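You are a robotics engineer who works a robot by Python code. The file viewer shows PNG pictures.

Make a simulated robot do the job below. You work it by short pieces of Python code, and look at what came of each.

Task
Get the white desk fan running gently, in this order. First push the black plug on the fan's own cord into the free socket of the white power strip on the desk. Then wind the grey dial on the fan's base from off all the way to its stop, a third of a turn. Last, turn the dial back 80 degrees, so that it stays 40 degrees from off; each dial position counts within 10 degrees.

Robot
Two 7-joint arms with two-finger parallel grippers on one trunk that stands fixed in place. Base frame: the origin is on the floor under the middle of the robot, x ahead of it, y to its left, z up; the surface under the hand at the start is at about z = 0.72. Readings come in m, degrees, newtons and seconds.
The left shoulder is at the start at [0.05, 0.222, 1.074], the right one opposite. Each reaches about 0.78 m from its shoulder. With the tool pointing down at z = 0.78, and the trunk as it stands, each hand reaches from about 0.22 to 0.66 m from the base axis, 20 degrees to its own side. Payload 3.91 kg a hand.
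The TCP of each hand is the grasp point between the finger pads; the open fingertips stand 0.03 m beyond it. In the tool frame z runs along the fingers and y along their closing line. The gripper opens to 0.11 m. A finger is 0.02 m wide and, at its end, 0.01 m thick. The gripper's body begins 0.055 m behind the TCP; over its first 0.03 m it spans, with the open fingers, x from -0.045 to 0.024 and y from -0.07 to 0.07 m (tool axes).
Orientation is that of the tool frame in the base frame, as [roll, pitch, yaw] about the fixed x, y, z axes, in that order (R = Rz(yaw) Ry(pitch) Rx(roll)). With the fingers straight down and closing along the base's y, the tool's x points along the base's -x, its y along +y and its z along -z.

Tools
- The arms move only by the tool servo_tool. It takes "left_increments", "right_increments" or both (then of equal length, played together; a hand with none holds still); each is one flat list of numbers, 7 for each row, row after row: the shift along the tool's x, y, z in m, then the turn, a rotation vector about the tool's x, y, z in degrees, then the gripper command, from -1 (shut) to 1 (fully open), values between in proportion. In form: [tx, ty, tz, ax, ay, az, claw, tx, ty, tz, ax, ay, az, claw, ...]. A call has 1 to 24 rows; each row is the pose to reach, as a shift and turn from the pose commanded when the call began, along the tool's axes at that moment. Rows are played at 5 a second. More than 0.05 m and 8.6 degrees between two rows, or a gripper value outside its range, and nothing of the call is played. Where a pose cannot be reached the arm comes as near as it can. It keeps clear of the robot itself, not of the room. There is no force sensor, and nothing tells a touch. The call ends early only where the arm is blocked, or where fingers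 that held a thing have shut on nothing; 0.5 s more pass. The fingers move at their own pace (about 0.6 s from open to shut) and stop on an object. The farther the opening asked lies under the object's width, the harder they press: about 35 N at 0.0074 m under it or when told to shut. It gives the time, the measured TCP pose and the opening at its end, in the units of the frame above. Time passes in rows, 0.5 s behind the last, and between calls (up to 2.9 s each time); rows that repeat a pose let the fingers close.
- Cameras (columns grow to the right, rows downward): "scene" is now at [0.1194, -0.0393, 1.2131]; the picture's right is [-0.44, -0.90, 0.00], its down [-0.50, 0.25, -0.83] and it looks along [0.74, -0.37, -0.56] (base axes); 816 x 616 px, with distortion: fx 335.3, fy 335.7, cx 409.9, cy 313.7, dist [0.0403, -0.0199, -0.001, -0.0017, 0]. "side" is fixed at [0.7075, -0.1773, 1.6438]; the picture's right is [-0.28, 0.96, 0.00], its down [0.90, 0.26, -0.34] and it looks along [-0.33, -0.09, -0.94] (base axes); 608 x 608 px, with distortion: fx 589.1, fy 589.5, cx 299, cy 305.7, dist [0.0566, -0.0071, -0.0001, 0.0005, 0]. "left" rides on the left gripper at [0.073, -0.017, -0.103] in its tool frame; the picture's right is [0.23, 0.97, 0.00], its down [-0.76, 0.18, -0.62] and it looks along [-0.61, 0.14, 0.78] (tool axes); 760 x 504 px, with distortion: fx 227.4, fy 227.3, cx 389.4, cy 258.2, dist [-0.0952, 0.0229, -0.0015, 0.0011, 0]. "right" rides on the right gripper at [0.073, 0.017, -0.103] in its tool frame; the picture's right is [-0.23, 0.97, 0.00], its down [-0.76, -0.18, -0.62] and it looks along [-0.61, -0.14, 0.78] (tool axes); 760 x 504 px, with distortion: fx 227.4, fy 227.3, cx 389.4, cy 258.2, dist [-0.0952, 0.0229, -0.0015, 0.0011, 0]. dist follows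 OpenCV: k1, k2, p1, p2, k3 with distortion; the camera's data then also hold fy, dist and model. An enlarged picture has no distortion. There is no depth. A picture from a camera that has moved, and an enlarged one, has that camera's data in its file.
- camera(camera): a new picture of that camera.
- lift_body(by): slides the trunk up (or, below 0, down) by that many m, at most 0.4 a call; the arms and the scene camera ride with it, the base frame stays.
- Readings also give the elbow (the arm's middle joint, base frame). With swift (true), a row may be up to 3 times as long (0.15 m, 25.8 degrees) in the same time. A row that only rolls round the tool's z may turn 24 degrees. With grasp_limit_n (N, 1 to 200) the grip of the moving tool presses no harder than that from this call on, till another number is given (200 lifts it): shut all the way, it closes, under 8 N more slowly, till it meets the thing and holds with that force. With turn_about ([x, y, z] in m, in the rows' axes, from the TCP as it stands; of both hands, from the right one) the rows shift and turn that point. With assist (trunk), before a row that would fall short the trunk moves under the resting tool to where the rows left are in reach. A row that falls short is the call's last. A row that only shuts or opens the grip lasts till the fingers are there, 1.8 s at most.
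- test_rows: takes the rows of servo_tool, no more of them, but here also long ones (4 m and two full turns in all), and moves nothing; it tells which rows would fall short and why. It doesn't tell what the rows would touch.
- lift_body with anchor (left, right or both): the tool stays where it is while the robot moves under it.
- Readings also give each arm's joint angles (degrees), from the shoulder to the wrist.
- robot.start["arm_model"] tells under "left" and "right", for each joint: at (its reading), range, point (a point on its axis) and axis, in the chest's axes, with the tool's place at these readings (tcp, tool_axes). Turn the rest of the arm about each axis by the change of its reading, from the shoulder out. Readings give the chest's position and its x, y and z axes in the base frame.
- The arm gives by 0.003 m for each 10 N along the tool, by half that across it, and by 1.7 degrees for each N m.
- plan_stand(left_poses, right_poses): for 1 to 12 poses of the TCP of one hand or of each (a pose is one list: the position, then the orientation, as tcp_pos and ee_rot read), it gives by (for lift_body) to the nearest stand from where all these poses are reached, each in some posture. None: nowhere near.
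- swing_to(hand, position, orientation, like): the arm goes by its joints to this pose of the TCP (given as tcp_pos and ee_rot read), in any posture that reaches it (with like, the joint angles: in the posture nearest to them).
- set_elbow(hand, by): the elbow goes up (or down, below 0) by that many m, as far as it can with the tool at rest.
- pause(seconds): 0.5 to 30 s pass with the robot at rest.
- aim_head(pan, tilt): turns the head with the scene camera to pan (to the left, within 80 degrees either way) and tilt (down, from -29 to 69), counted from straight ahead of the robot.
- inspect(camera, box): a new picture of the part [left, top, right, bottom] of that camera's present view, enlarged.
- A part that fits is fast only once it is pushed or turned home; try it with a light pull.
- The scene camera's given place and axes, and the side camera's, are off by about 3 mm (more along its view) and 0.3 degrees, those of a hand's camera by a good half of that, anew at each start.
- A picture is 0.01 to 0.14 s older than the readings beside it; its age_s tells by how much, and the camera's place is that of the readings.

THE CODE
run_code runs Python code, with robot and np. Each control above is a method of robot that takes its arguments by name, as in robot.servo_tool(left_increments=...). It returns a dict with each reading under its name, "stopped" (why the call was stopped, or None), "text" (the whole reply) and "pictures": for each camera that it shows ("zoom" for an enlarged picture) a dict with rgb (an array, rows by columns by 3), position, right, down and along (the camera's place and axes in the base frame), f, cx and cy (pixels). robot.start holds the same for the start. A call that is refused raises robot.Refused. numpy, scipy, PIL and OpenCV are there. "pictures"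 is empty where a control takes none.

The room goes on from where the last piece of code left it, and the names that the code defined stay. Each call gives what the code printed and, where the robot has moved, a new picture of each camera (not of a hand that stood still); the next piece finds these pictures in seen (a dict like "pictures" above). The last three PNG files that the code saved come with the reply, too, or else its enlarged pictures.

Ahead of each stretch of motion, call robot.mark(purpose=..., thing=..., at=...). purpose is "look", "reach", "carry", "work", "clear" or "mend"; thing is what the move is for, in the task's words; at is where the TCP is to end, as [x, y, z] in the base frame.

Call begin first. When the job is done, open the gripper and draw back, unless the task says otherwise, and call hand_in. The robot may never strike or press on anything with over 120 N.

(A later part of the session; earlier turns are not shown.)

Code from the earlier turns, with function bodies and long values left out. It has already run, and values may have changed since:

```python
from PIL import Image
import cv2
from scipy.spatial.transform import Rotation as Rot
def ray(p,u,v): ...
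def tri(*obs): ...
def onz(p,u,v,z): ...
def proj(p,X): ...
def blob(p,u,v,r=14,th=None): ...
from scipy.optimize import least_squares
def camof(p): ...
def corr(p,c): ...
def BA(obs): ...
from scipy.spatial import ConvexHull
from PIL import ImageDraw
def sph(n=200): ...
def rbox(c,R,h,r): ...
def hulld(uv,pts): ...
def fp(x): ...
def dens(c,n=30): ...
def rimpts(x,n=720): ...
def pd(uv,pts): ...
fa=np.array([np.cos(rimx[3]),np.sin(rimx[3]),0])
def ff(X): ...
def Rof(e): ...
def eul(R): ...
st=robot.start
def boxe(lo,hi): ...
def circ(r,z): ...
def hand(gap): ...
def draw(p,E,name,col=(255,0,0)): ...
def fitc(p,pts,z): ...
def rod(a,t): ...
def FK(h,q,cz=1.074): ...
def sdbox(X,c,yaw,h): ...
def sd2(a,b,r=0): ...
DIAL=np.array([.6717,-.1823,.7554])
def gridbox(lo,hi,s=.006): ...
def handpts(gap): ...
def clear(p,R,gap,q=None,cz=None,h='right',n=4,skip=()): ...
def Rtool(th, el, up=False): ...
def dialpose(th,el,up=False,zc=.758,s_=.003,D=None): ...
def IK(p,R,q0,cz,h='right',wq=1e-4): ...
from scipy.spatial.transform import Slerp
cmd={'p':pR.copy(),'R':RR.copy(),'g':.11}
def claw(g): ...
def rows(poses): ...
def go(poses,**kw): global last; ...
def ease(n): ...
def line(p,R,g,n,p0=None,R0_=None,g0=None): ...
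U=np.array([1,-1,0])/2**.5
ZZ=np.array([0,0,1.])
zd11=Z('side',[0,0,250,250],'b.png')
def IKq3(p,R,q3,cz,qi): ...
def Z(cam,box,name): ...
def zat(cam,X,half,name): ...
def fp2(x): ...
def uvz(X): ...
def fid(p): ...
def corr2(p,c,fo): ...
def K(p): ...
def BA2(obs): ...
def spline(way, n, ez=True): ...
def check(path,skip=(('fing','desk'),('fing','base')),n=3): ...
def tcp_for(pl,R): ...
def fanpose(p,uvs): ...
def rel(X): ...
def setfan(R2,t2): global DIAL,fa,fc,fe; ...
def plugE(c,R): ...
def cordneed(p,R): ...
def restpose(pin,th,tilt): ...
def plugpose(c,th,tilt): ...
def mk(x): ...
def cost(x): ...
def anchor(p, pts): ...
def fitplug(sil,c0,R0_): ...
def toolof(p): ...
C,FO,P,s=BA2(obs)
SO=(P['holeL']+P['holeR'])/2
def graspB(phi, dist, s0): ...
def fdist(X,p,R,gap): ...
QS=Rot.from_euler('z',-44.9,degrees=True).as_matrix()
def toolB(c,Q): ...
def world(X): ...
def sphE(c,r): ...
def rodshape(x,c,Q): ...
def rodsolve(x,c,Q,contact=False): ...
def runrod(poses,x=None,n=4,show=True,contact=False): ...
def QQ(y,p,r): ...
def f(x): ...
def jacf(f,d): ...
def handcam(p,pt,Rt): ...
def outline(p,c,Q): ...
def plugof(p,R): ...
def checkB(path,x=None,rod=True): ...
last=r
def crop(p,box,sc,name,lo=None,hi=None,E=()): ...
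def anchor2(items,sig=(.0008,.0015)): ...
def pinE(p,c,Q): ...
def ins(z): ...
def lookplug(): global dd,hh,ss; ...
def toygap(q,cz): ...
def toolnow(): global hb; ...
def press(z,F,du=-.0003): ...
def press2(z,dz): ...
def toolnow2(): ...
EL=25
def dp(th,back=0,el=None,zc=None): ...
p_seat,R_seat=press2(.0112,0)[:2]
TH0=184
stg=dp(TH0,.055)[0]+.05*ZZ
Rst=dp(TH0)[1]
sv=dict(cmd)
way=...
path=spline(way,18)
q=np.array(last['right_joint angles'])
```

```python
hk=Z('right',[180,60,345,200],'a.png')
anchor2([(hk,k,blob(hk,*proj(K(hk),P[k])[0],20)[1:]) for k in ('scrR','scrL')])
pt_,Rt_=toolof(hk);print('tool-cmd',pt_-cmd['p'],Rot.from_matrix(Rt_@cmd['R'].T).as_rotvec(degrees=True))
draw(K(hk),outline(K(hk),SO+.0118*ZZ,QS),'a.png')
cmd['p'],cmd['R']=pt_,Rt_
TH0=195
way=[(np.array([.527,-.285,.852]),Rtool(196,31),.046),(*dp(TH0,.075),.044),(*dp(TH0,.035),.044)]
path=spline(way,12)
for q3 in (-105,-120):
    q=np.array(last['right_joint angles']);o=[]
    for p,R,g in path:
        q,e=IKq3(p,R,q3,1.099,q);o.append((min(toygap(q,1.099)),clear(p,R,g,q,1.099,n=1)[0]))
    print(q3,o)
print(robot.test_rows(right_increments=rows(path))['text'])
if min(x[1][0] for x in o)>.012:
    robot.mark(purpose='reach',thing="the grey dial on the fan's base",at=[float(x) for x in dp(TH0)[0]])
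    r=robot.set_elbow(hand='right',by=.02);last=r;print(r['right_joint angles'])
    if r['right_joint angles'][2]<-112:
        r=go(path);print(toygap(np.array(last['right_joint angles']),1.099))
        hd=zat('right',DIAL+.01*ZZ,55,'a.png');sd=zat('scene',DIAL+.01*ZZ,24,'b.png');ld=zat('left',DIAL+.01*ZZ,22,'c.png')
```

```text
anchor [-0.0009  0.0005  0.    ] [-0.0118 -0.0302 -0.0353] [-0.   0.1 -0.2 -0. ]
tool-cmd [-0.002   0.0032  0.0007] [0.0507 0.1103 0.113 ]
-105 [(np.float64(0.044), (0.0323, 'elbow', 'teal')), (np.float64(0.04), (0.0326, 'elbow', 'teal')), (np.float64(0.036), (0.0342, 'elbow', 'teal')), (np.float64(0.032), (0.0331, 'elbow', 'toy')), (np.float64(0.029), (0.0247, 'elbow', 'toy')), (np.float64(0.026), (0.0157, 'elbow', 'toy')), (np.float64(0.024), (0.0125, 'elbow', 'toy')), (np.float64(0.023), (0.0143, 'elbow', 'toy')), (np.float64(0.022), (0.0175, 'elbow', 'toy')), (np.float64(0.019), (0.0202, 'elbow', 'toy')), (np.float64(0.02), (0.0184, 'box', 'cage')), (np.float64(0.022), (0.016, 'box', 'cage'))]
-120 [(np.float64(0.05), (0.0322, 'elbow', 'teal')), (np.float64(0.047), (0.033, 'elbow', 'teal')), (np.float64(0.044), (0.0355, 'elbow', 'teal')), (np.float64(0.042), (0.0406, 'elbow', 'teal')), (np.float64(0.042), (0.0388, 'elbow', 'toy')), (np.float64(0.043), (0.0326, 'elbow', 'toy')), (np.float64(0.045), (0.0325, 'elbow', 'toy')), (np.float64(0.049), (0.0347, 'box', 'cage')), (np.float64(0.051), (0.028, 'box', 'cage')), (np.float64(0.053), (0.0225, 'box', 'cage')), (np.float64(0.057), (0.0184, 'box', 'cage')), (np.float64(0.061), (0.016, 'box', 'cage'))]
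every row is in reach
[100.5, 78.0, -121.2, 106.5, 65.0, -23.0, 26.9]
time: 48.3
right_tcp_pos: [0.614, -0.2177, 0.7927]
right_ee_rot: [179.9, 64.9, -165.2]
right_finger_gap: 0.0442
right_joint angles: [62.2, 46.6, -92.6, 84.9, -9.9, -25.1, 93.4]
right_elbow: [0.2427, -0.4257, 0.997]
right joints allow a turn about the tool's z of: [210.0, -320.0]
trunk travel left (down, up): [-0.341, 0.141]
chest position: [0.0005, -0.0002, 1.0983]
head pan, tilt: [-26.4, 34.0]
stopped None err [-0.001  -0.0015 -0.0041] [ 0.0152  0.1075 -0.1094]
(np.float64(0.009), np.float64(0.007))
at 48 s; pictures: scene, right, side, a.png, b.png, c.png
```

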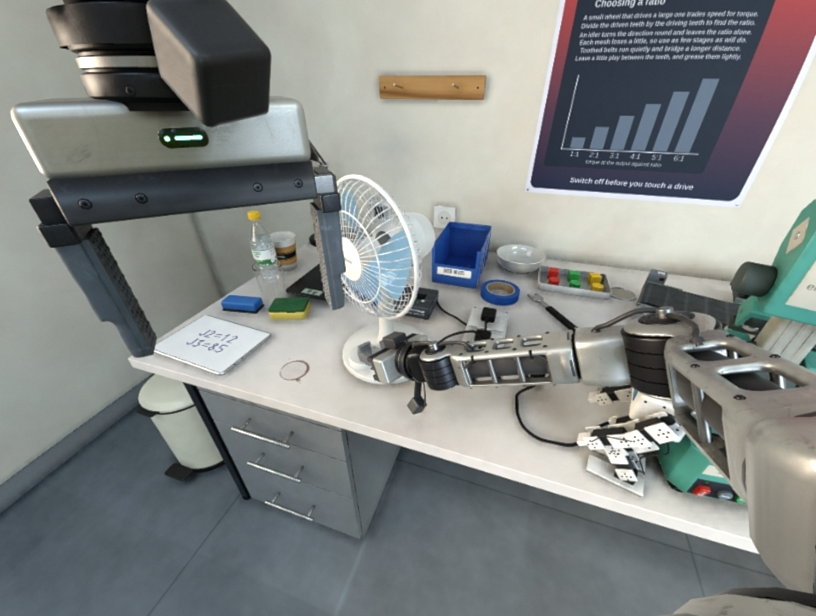

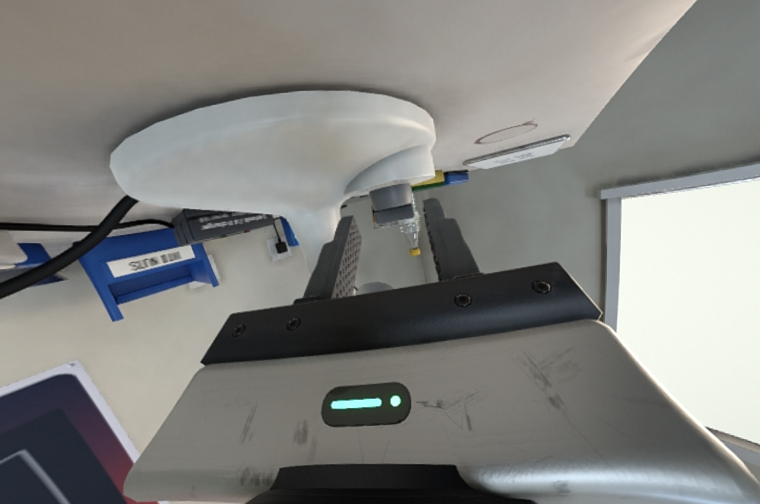

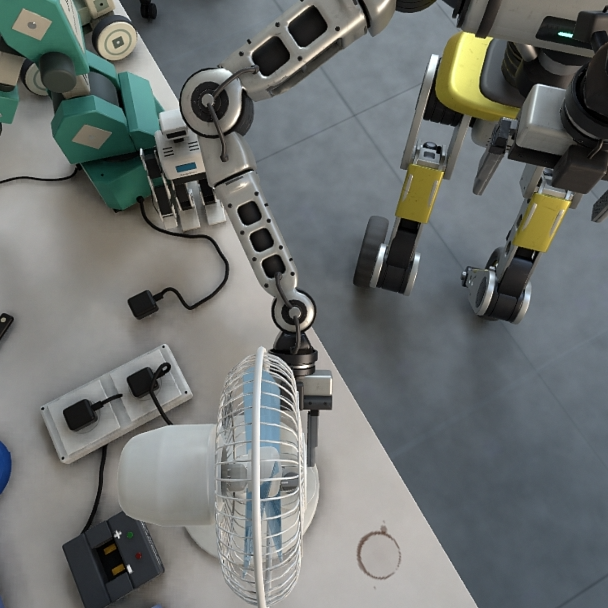

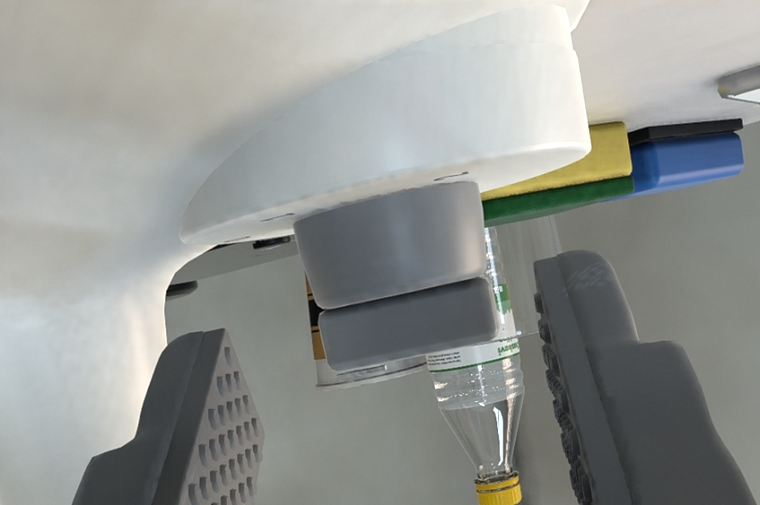

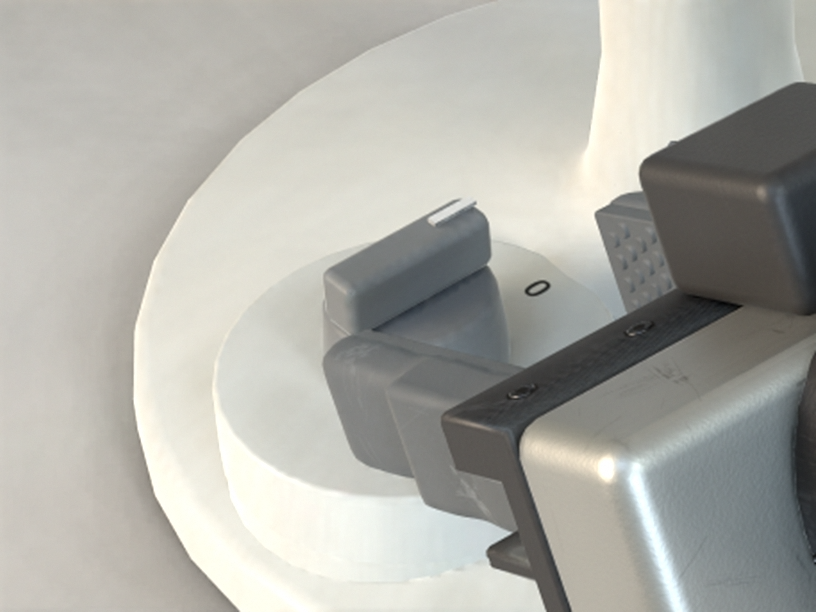

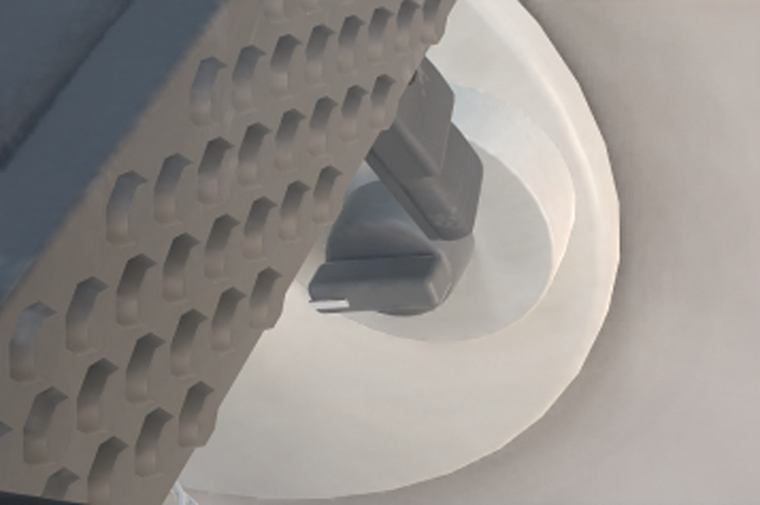

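```python
a=st['pictures']['side']['rgb'][105:235,135:200].astype(np.float32).mean(2);b=seen['side']['rgb'][105:235,135:200].astype(np.float32).mean(2)
print('toy shift px',cv2.phaseCorrelate(a[30:],b[30:]))
tz=Z('side',[0,0,250,250],'x.png');Image.fromarray(np.hstack([zd11['rgb'][240:570,320:590],tz['rgb'][240:570,320:590]])).save('b.png')
def simq(q,path,cz,p0,R0_,sub=3):
    out=[]
    for p,R,g in path:
        sl_=Slerp([0,1],Rot.from_matrix([R0_,R]))
        for t in np.arange(1,sub+1)/sub:
            pt_,Rt_=p0+(p-p0)*t,sl_(t).as_matrix()
            for it in range(4):
                a_,B_,pts,axs=FK('right',q,cz);J=np.vstack([np.cross(axs,a_-pts).T,axs.T]);e=np.concatenate([pt_-a_,Rot.from_matrix(Rt_@B_.T).as_rotvec()])
                q=q+np.degrees(np.linalg.pinv(J)@e)
        p0,R0_=p,R;out.append(q.copy())
    return out
q_=np.array([100.5,78.0,-121.2,106.5,65.0,-23.0,26.9]);print(simq(q_,path,1.099,*FK('right',q_,1.099)[:2])[-1].round(0))
# dial model and fit
def knobpts(D,ang):
    Rz=Rot.from_euler('z',ang,degrees=True).as_matrix()
    return np.concatenate([circ(.016,0),circ(.0158,.006),circ(.015,.0125)])+D, rbox(D+[0,0,.0195],Rz,[.015,.0046,.0056],.002)
def hullE(p,B_): H=ConvexHull(proj(p,B_));return [B_[list(H.vertices)+[H.vertices[0]]]]
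A0=np.degrees(np.arctan2(fa[1],fa[0]))-180
def dialE(p,D,ang): k,b_=knobpts(D,ang);return hullE(p,k)+hullE(p,b_)+[circ(.035,0)+D]
draw(K(hd),dialE(K(hd),DIAL,A0),'a.png');draw(K(sd),dialE(K(sd),DIAL,A0),'c.png')
```

```text
toy shift px ((-0.019150593674829963, -0.04609306428119453), 0.9293571121162838)
[ 63.  47. -93.  85.  -9. -26.  93.]
at 48 s; pictures: b.png, a.png, c.png
```

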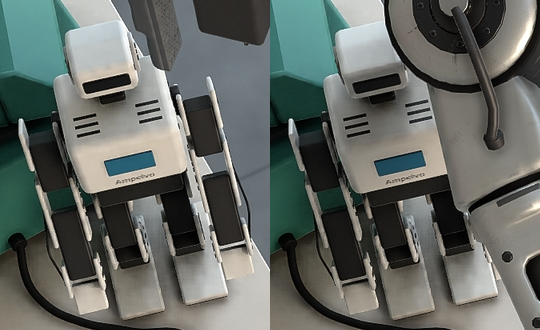

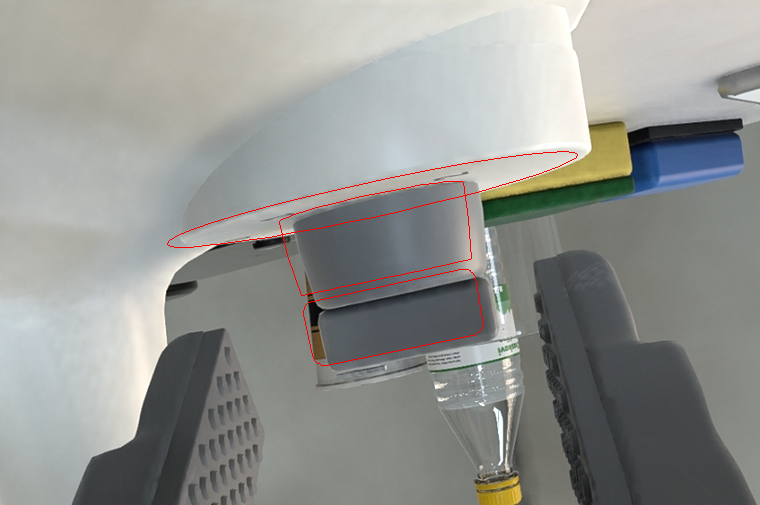

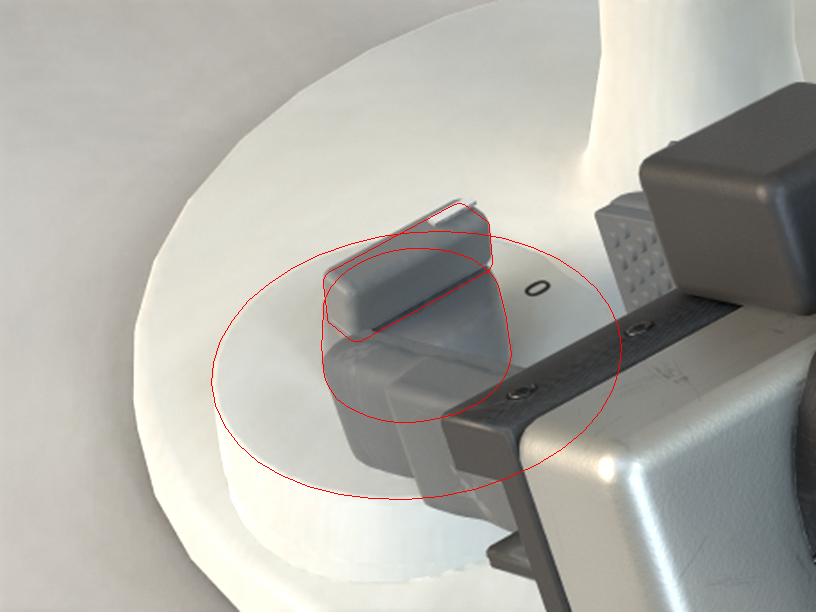

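```python
ddl=zat('side',DIAL+[-.02,0,.01],40,'b.png')
def knobpts(D,ang):
    Rz=Rot.from_euler('z',ang,degrees=True).as_matrix()
    return np.concatenate([circ(.016,0),circ(.0159,.006),circ(.0151,.0128),circ(.0135,.014)])+D, rbox(D+[0,0,.0197],Rz,[.015,.0046,.0057],.002)
g=.0442/2+.0008
Dk=DIAL-.0004*ZZ
def f(x):
    FO[fid(hd)]=x;pt_,Rt_=toolof(hd);H=K(hd);k,b_=knobpts(Dk,A0)
    r=[x/np.array([.003]*3+[.0015]*3),hulld(proj(H,k),[(294,228),(303,262),(313,294),(481,195),(484,230),(486,262),(340,203),(420,185)])/1.5,
       hulld(proj(H,b_),[(321,335),(325,355),(350,369),(400,359),(470,344),(495,315)])/1.5,(proj(K(sd),pt_+Rt_@[-.0096,-g,.03])[0]-[596,212])/2]
    return np.concatenate(r)
s=least_squares(f,np.zeros(6),jac=jacf(f,[1e-5]*6),x_scale=.001);print(s.x,f(s.x).round(1))
pt_,Rt_=toolof(hd);print('tool-cmd',pt_-cmd['p'],Rot.from_matrix(Rt_@cmd['R'].T).as_rotvec(degrees=True))
E=[e@Rt_.T+pt_ for e in hand(.0458)[:48]]
draw(K(hd),dialE(K(hd),Dk,A0),'a.png');draw(K(sd),dialE(K(sd),Dk,A0)+E,'c.png');draw(K(ddl),dialE(K(ddl),Dk,A0)+E,'b.png')
q0_=np.array(last['right_joint angles'])
for cz,lo in ((1.099,127),(1.065,124)):
    q,_=IKq3(pt_,Rt_,-120,cz,q0_);print(cz,FK('right',q,cz)[2][3])
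    ths=[195,180,160,140,lo,150,173,150,lo,140,160,180,195,200,lo+80]
    for th,qq in zip(ths,simq(q,[(*dp(t),0) for t in ths],cz,pt_,Rt_,sub=5)):
        if th in(lo,195,200,lo+80): print('  ',th,qq.round(0),toygap(qq,cz))
```

```text
[-0.0025 -0.0008  0.0018  0.0004 -0.0001  0.    ] [-0.8 -0.3  0.6  0.3 -0.   0.  -0.4 -0.8 -0.2  0.2 -0.8 -0.1  1.6  1.7  0.1  0.4  1.7  1.7  1.1 -1.2 -1.5  0.7]
tool-cmd [ 0.0006 -0.0013 -0.0036] [-0.1318  0.0148 -0.0127]
1.099 [ 0.2755 -0.4117  1.049 ]
   195 [  77.   37. -118.   74.  -22.  -25.  125.] (np.float64(0.065), np.float64(0.076))
   127 [  69.   -5. -109.   27.   27.  -77.  113.] (np.float64(0.199), np.float64(0.219))
   127 [  69.   -5. -110.   27.   28.  -77.  113.] (np.float64(0.2), np.float64(0.22))
   195 [  78.   36. -120.   74.  -23.  -25.  127.] (np.float64(0.071), np.float64(0.08))
   200 [  76.   38. -115.   72.  -33.  -18.  130.] (np.float64(0.054), np.float64(0.066))
   207 [ 67.  41. -98.  68. -51.  -5. 134.] (np.float64(0.017), np.float64(0.032))
1.065 [ 0.2705 -0.4215  1.0347]
   195 [  82.   39. -118.   80.  -14.  -25.  117.] (np.float64(0.051), np.float64(0.062))
   124 [  73.   -4. -109.   31.   30.  -82.  112.] (np.float64(0.189), np.float64(0.21))
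   124 [  73.   -4. -109.   31.   31.  -82.  112.] (np.float64(0.189), np.float64(0.211))
   195 [  83.   39. -120.   80.  -14.  -25.  119.] (np.float64(0.055), np.float64(0.066))
   200 [  81.   41. -116.   78.  -21.  -18.  120.] (np.float64(0.042), np.float64(0.053))
   204 [  78.   42. -111.   76.  -28.  -12.  121.] (np.float64(0.027), np.float64(0.04))
at 48 s; pictures: a.png, c.png, b.png
```

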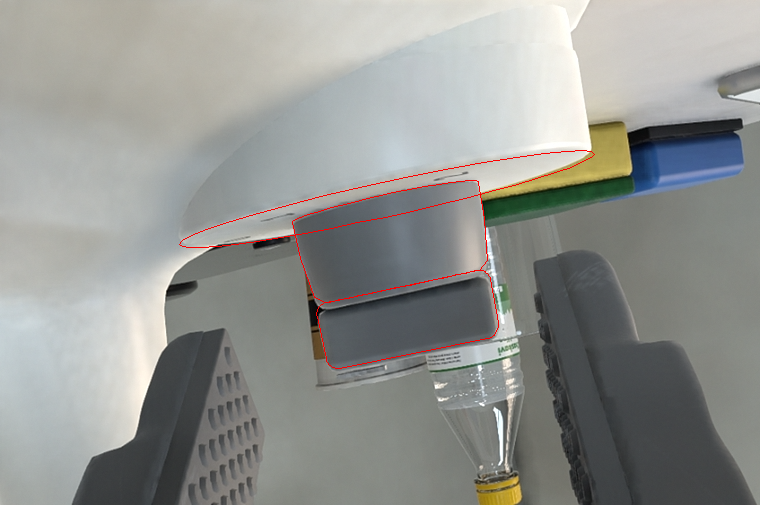

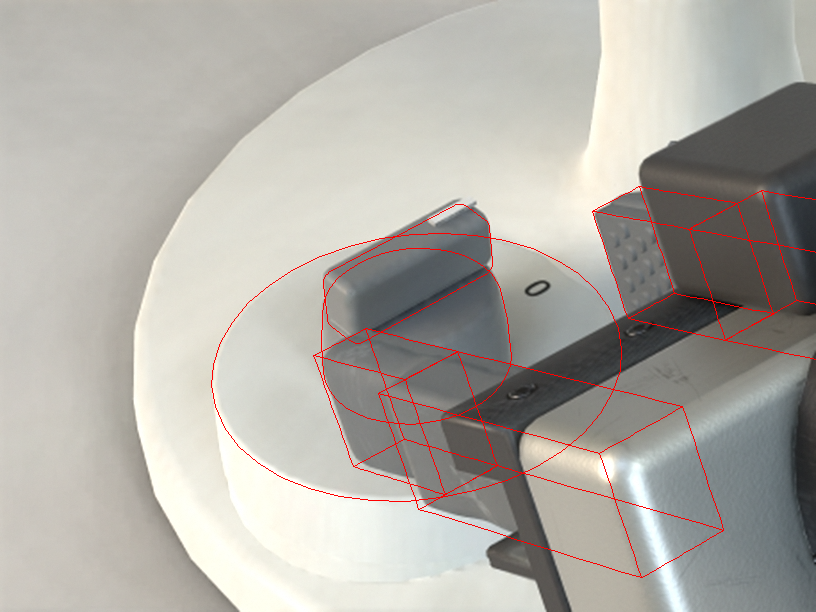

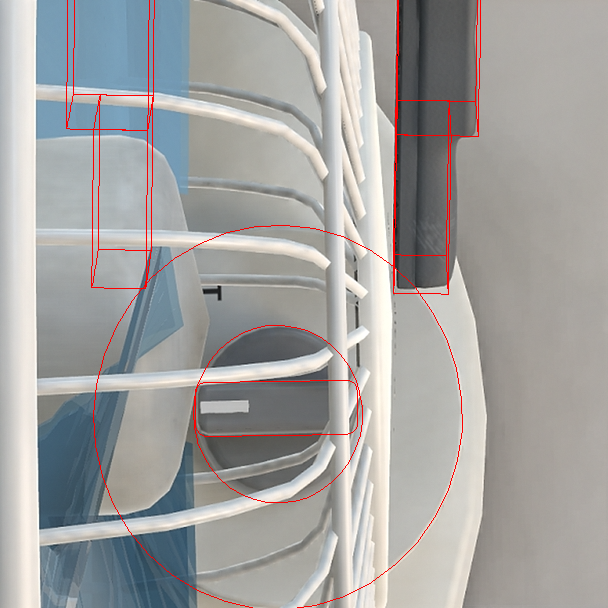

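```python
cmd['p'],cmd['R']=pt_-.0005*Rt_[:,2],Rt_
robot.mark(purpose='reach',thing="the grey dial on the fan's base",at=[float(x) for x in dp(TH0)[0]])
r=robot.set_elbow(hand='right',by=.053);last=r;print(r['right_joint angles'],r['right_tcp_pos'])
assert r['right_joint angles'][2]<-113
r=robot.lift_body(by=-.032,anchor='right');last=r;print(r['right_joint angles'],r['right_tcp_pos'],r['stopped'])
path=line(*dp(TH0,zc=DIAL[2]+.0028),.044,5)
print([toygap(q,1.066) for q in simq(np.array(last['right_joint angles']),path,1.066,cmd['p'],cmd['R'])])
r=go(path)
def lookdial(ang,gap=None,pose=None):
    global hd,sd,ddl
    hd=Z('right',[300,150,480,270],'a.png');sd=zat('scene',DIAL+.01*ZZ,24,'c.png');ddl=zat('side',DIAL+[-.01,0,.01],36,'b.png')
    p_,R_=(cmd['p'],cmd['R']) if pose is None else pose
    E=[e@R_.T+p_ for e in hand(last['right_finger_gap']+.0016)[:48]];E=E[:12]+E[24:36]
    hq=handcam(hd,p_,R_);draw(hq,dialE(hq,Dk,ang),'a.png');draw(K(ddl),dialE(K(ddl),Dk,ang)+E,'b.png');draw(K(sd),dialE(K(sd),Dk,ang)+E,'c.png')
lookdial(A0)
```

```text
[80.5, 42.6, -121.0, 84.8, -22.0, -29.1, 123.7] [0.614, -0.2177, 0.7928]
[87.1, 44.0, -124.3, 89.3, -15.8, -29.3, 120.3] [0.6142, -0.2178, 0.7929] None
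[(np.float64(0.058), np.float64(0.062)), (np.float64(0.059), np.float64(0.065)), (np.float64(0.061), np.float64(0.068)), (np.float64(0.062), np.float64(0.071)), (np.float64(0.063), np.float64(0.073))]
time: 51.8
right_tcp_pos: [0.646, -0.2072, 0.7826]
right_ee_rot: [180.0, 64.8, -165.1]
right_finger_gap: 0.0442
right_joint angles: [83.6, 38.2, -121.4, 79.0, -15.8, -25.3, 121.3]
right_elbow: [0.2907, -0.3958, 1.0292]
right joints allow a turn about the tool's z of: [230.0, -320.0]
trunk travel left (down, up): [-0.309, 0.173]
chest position: [-0.0007, -0.0004, 1.0677]
head pan, tilt: [-26.4, 34.0]
stopped None err [0.0003 0.0008 0.0003] [-0.0516  0.1932 -0.1   ]
at 52 s; pictures: scene, right, left, side, a.png, b.png, c.png
```

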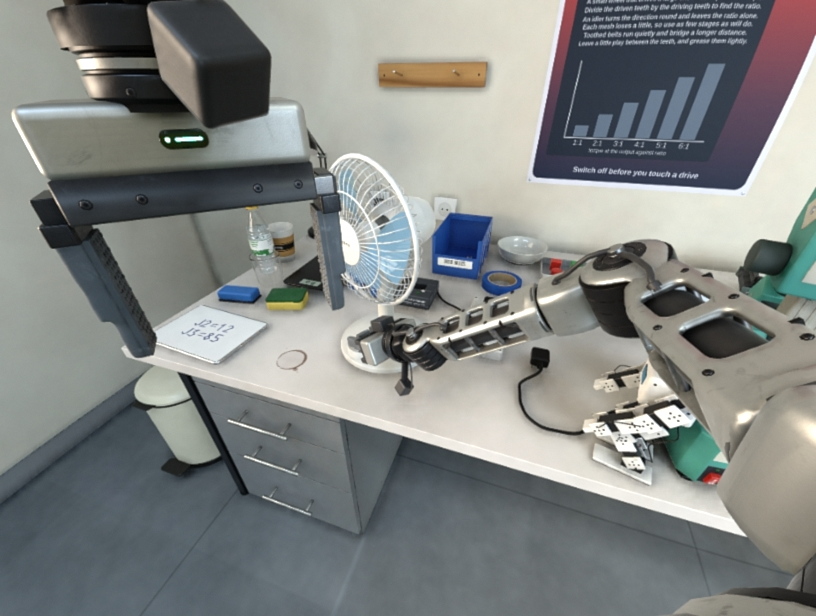

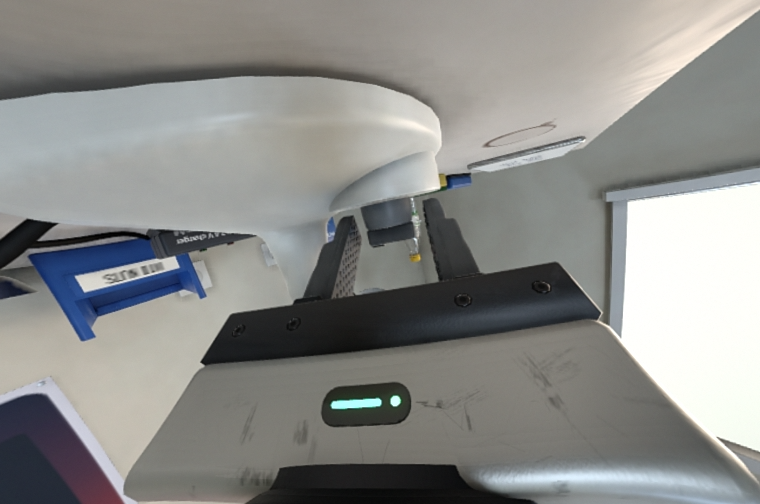

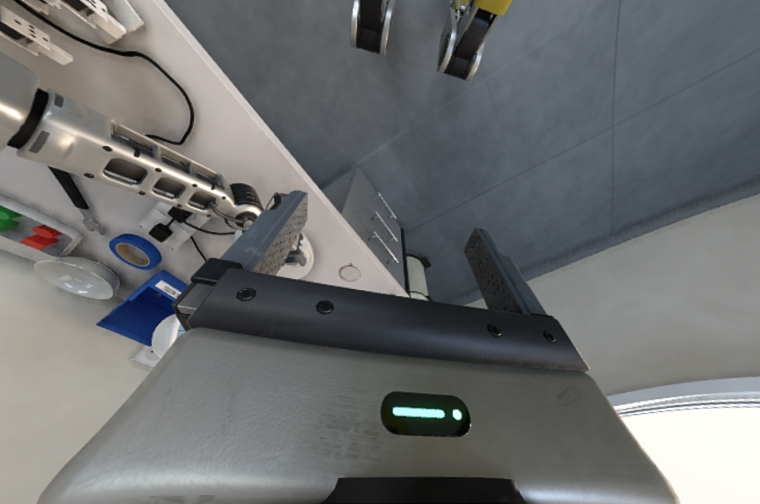

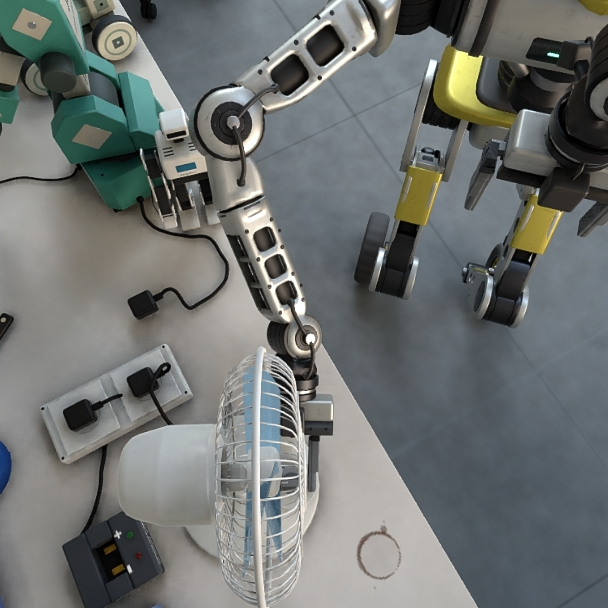

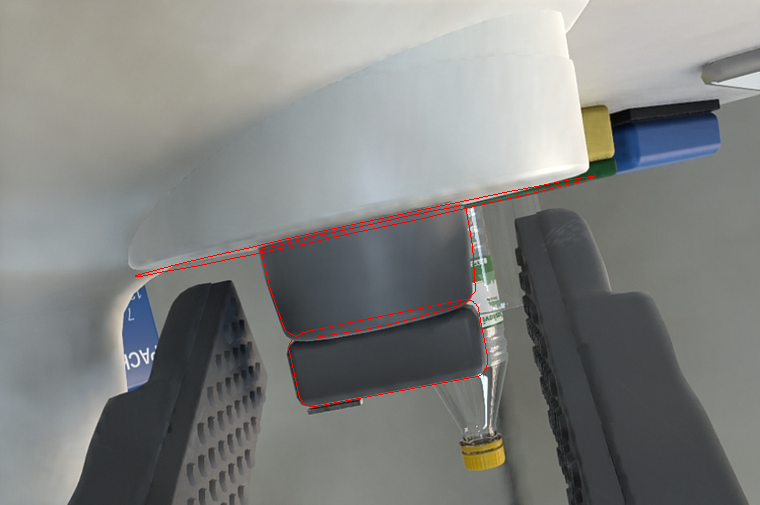

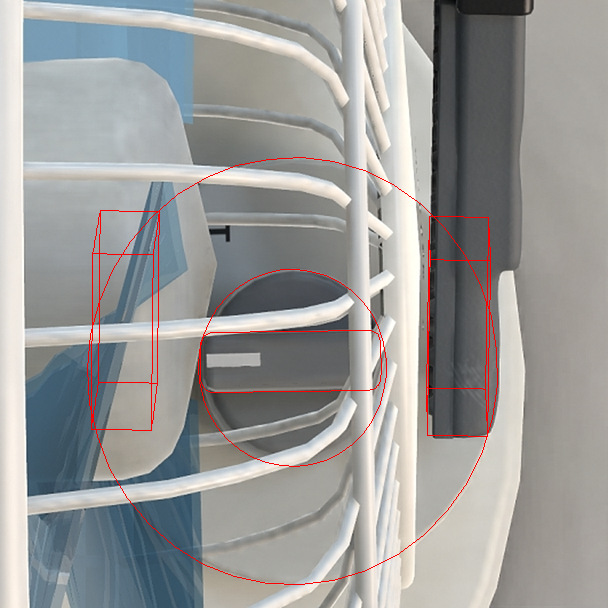

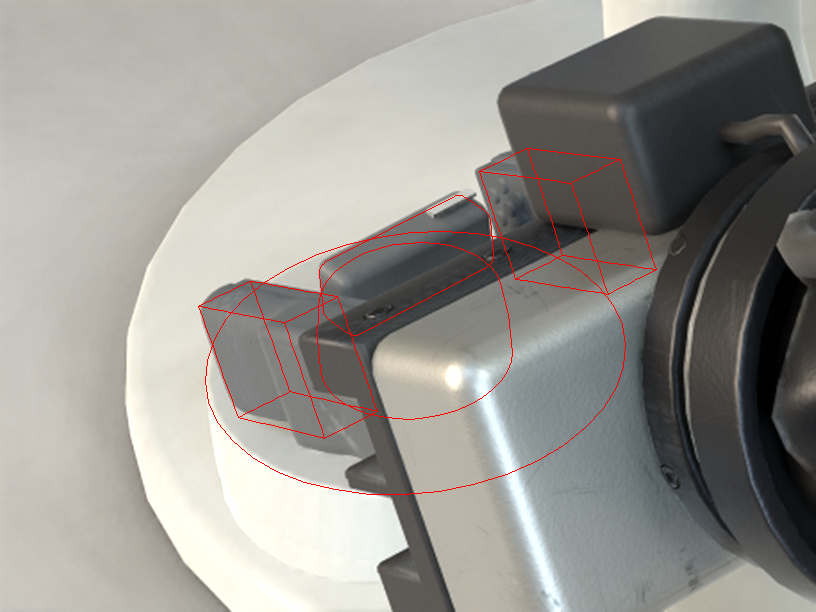

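```python
ZC=DIAL[2]+.0028
def arc(t0,t1,n,g): return [(*dp(t0+(t1-t0)*t,zc=ZC),g) for t in ease(n)]
path=[(cmd['p'],cmd['R'],0)]+arc(195,127,11,0)
print(robot.test_rows(right_increments=rows(path))['text'])
robot.mark(purpose='work',thing="the grey dial, wound toward its stop",at=[float(x) for x in path[-1][0]])
r=go(path,grasp_limit_n=15)
lookdial(A0-68)
```

```text
every row is in reach
time: 55.5
right_tcp_pos: [0.6532, -0.188, 0.783]
right_ee_rot: [-179.8, 65.0, 127.1]
right_finger_gap: 0.0312
right_joint angles: [73.4, 0.0, -107.6, 37.9, 27.5, -82.6, 112.8]
right_elbow: [0.3344, -0.202, 0.9751]
right joints allow a turn about the tool's z of: [60.0, -290.0]
trunk travel left (down, up): [-0.309, 0.173]
chest position: [0.0006, -0.0002, 1.0688]
head pan, tilt: [-26.4, 34.0]
stopped None err [ 0.0003 -0.0011  0.0007] [-0.0509  0.0675 -0.0813]
at 57 s; pictures: scene, right, side, a.png, b.png, c.png
```

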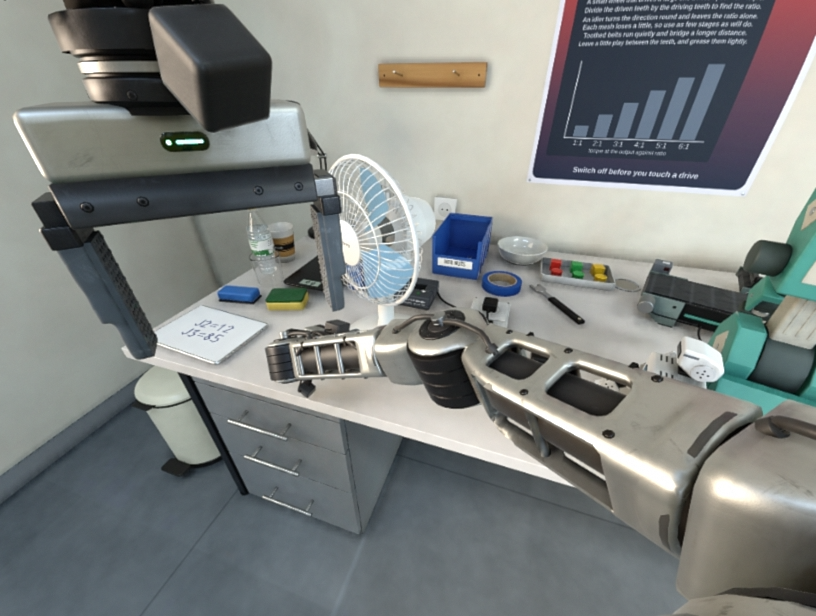

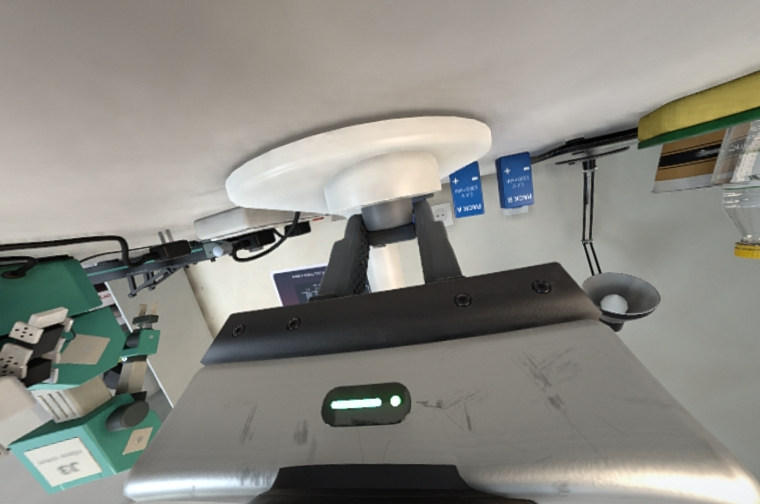

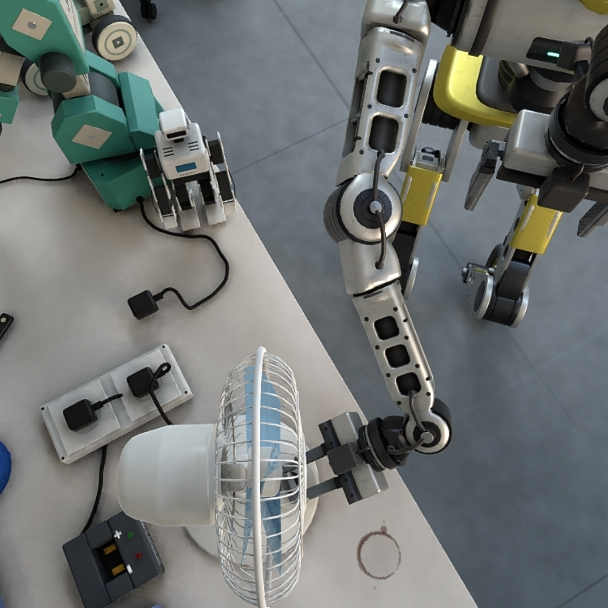

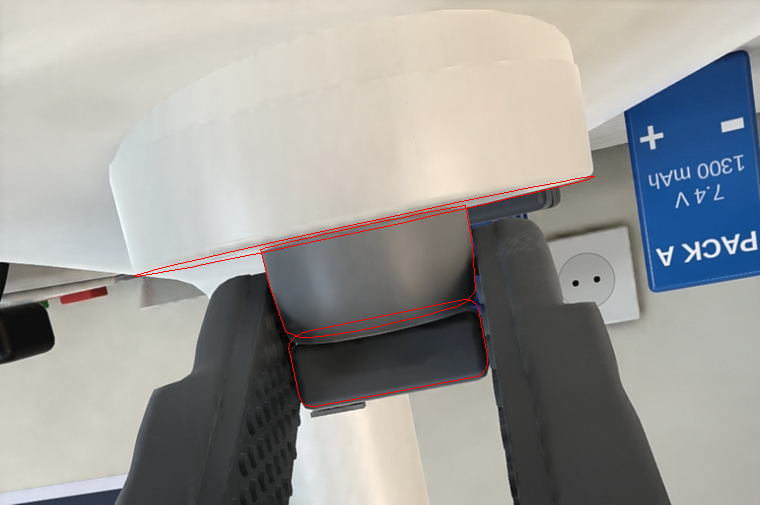

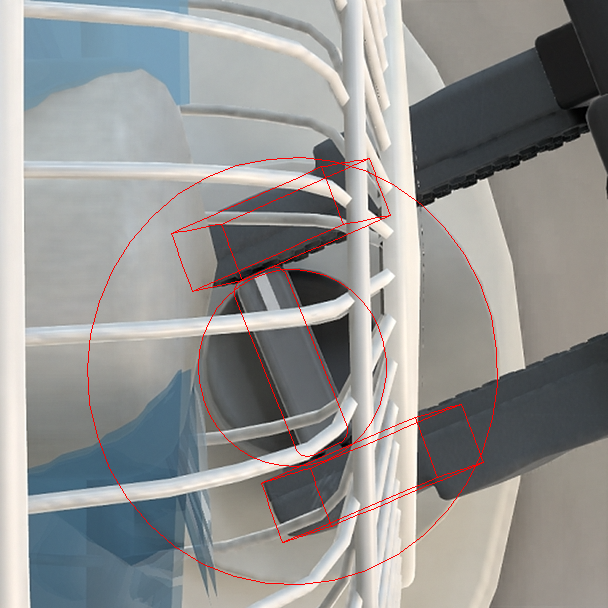

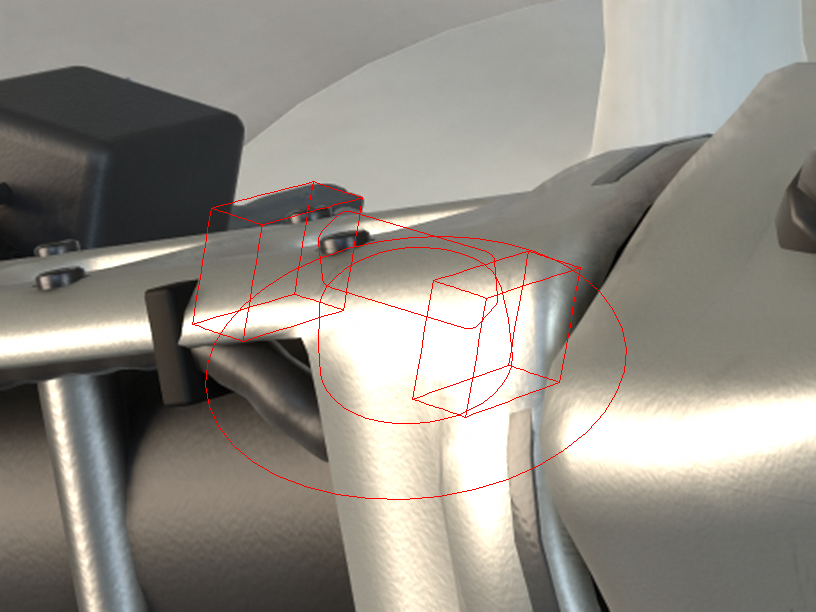

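```python
path=[(cmd['p'],cmd['R'],.043)]+arc(127,178,8,.043);path+=[(*path[-1][:2],0)]
robot.mark(purpose='reach',thing="the grey dial, a new grip for the second stroke",at=[float(x) for x in path[-1][0]])
r=go(path)
lookdial(A0-68)
```

```text
time: 59.9
right_tcp_pos: [0.6448, -0.2028, 0.7832]
right_ee_rot: [-179.8, 65.0, 178.0]
right_finger_gap: 0.0311
right_joint angles: [83.3, 32.4, -120.8, 81.4, 1.6, -46.4, 115.3]
right_elbow: [0.3045, -0.3684, 1.0288]
right joints allow a turn about the tool's z of: [180.0, -310.0]
trunk travel left (down, up): [-0.309, 0.173]
chest position: [-0.0005, -0.001, 1.0675]
head pan, tilt: [-26.4, 34.0]
stopped None err [-0.0002 -0.0007  0.0009] [-0.0845  0.0029 -0.1813]
at 61 s; pictures: scene, right, side, a.png, b.png, c.png
```

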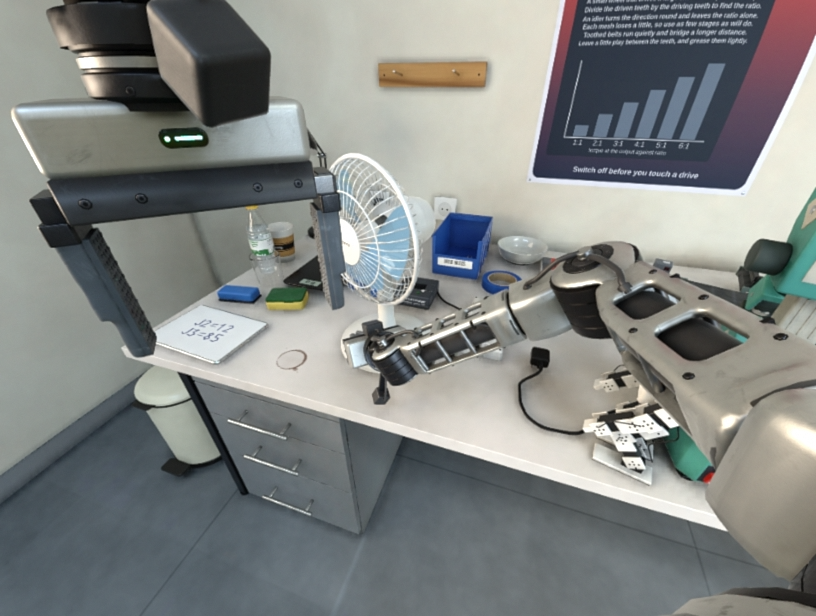

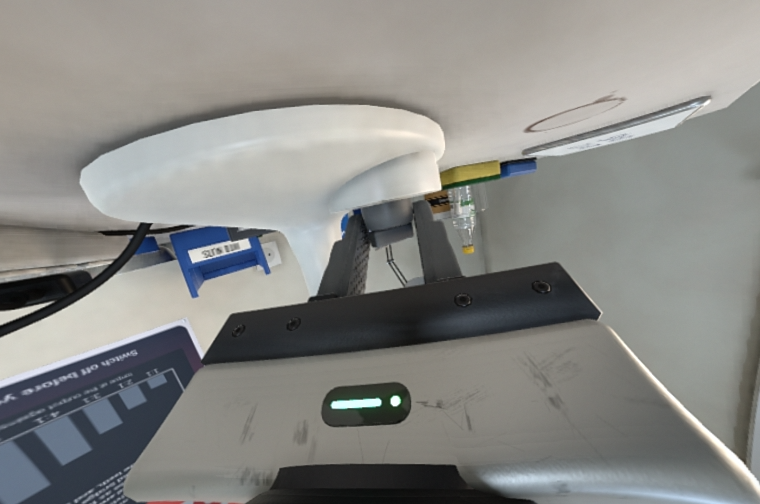

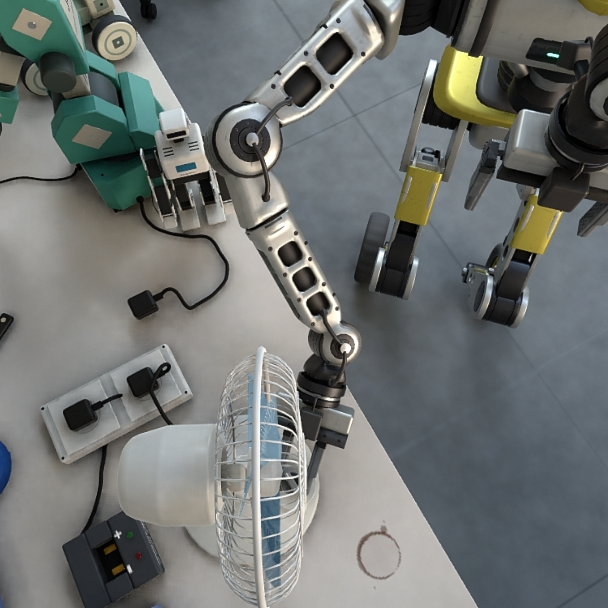

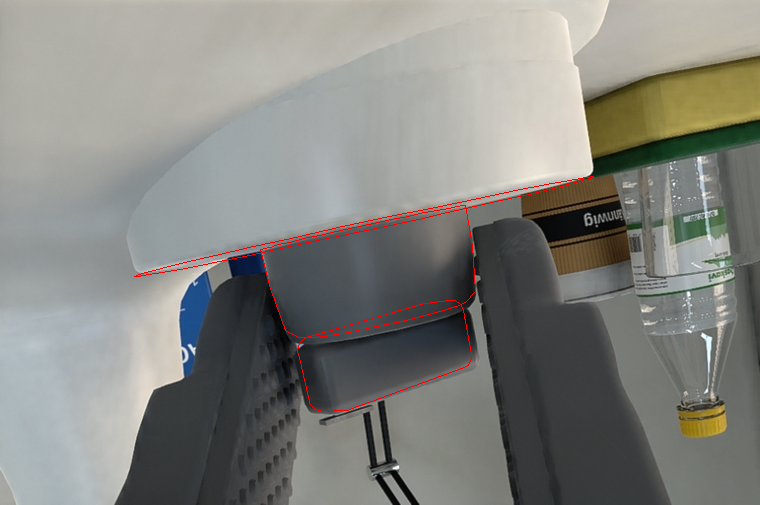

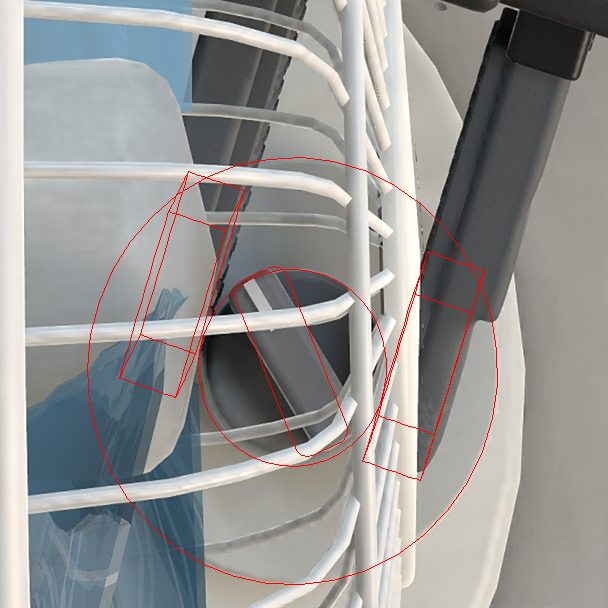

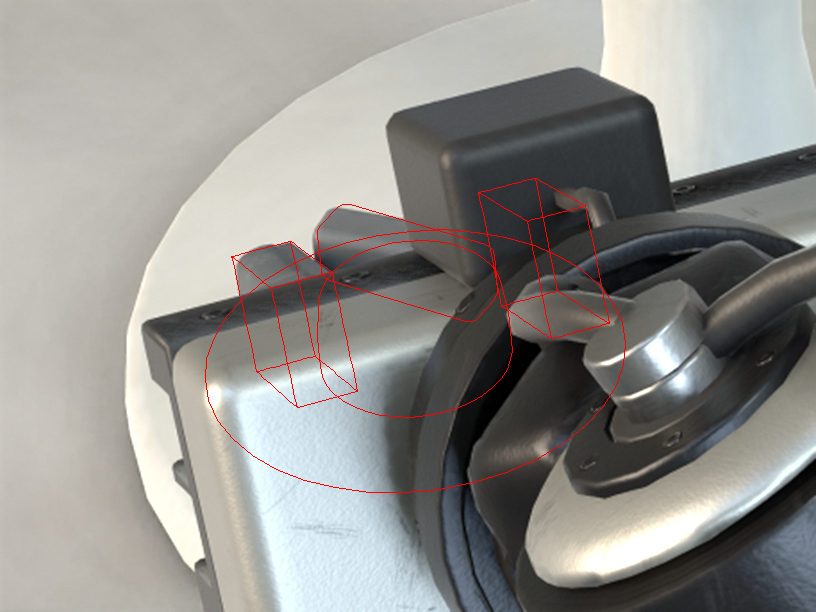

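```python
def topview(name,angs=()):
    p=zat('side',DIAL+.025*ZZ,16,name);q=K(p);n=600;w=.044
    # rectified view of the bar's top plane; 'off' points left
    e0=np.array([np.cos(np.radians(A0)),np.sin(np.radians(A0)),0]);e1=np.cross(e0,ZZ)
    gx,gy=np.meshgrid((np.arange(n)-n/2)/n*w,(np.arange(n)-n/2)/n*w)
    X=Dk+.0255*ZZ-gx.reshape(-1,1)*e0-gy.reshape(-1,1)*e1;uv=proj(q,X).astype(np.float32).reshape(n,n,2)
    im=Image.fromarray(cv2.remap(p['rgb'],uv[...,0],uv[...,1],cv2.INTER_CUBIC));d=ImageDraw.Draw(im)
    for a in range(0,125,5):
        c_,s_=np.cos(np.radians(a)),np.sin(np.radians(a));d.line([(300-225*c_,300-225*s_),(300-(260 if a%20==0 else 240)*c_,300-(260 if a%20==0 else 240)*s_)],fill=(255,0,0))
        if a%20==0: d.text((292-278*c_,295-278*s_),str(a),fill=(255,0,0))
    for a in angs:
        c_,s_=np.cos(np.radians(a)),np.sin(np.radians(a))
        for o in (-66,0,66): d.line([(300-220*c_+o*s_,300-220*s_-o*c_),(300+220*c_+o*s_,300+220*s_-o*c_)],fill=(0,255,0))
    im.save(name)
topview('a.png',[60]);topview('b.png',[63])
```

```text
at 64 s; pictures: a.png, b.png
```

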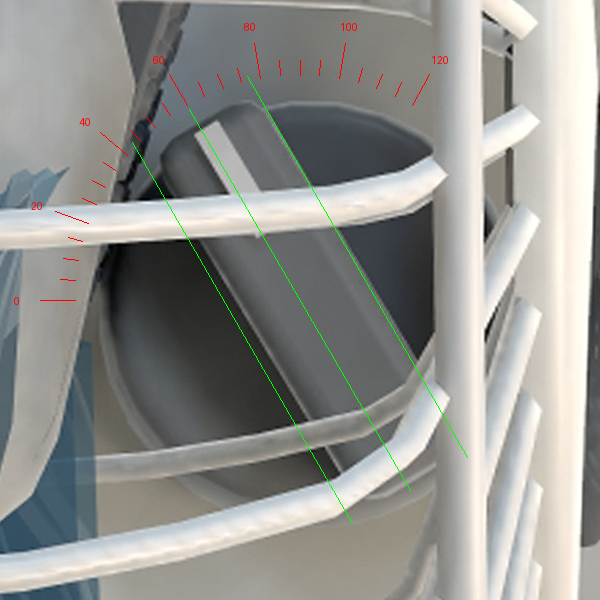

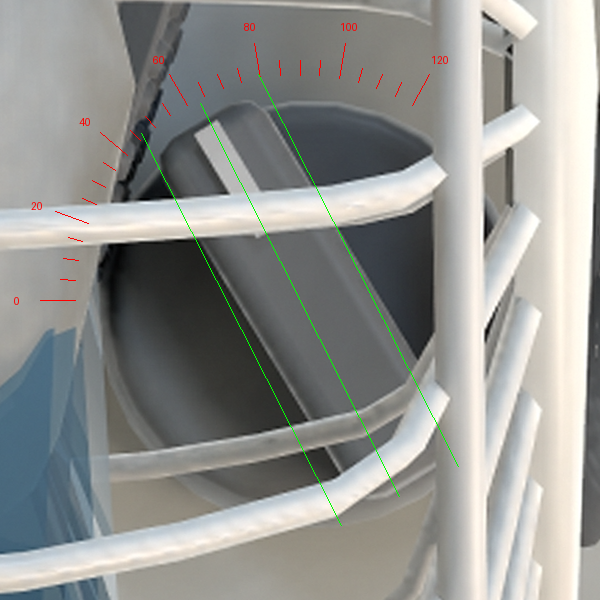

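```python
print(robot.test_rows(right_increments=rows(arc(178,116,10,0)))['text'])
path=[(cmd['p'],cmd['R'],.04)]+arc(178,187,2,.04);path+=[(*path[-1][:2],.04),(*path[-1][:2],0)]
robot.mark(purpose='mend',thing="the grey dial, grip shifted so the stroke reaches the stop",at=[float(x) for x in path[-1][0]])
r=go(path)
topview('a.png',[60])
```

```text
right hand would fall short: row 10 (row 10: the arm is stretched; short by 0.002 m and 4.0 degrees; the last pose is in reach with the trunk moved by -0.05 m; with assist the robot looks for a place from which the rows are in reach)
time: 67.6
right_tcp_pos: [0.6442, -0.2064, 0.7804]
right_ee_rot: [-179.7, 65.1, -172.6]
right_finger_gap: 0.0311
right_joint angles: [83.9, 35.9, -122.1, 81.3, -6.6, -35.6, 117.4]
right_elbow: [0.2968, -0.3814, 1.0313]
right joints allow a turn about the tool's z of: [210.0, -310.0]
trunk travel left (down, up): [-0.309, 0.173]
chest position: [-0.0005, -0.001, 1.0674]
head pan, tilt: [-26.4, 34.0]
stopped None err [-0.0009 -0.0011 -0.0019] [-0.113  -0.1151  0.128 ]
at 68 s; pictures: scene, right, side, a.png
```

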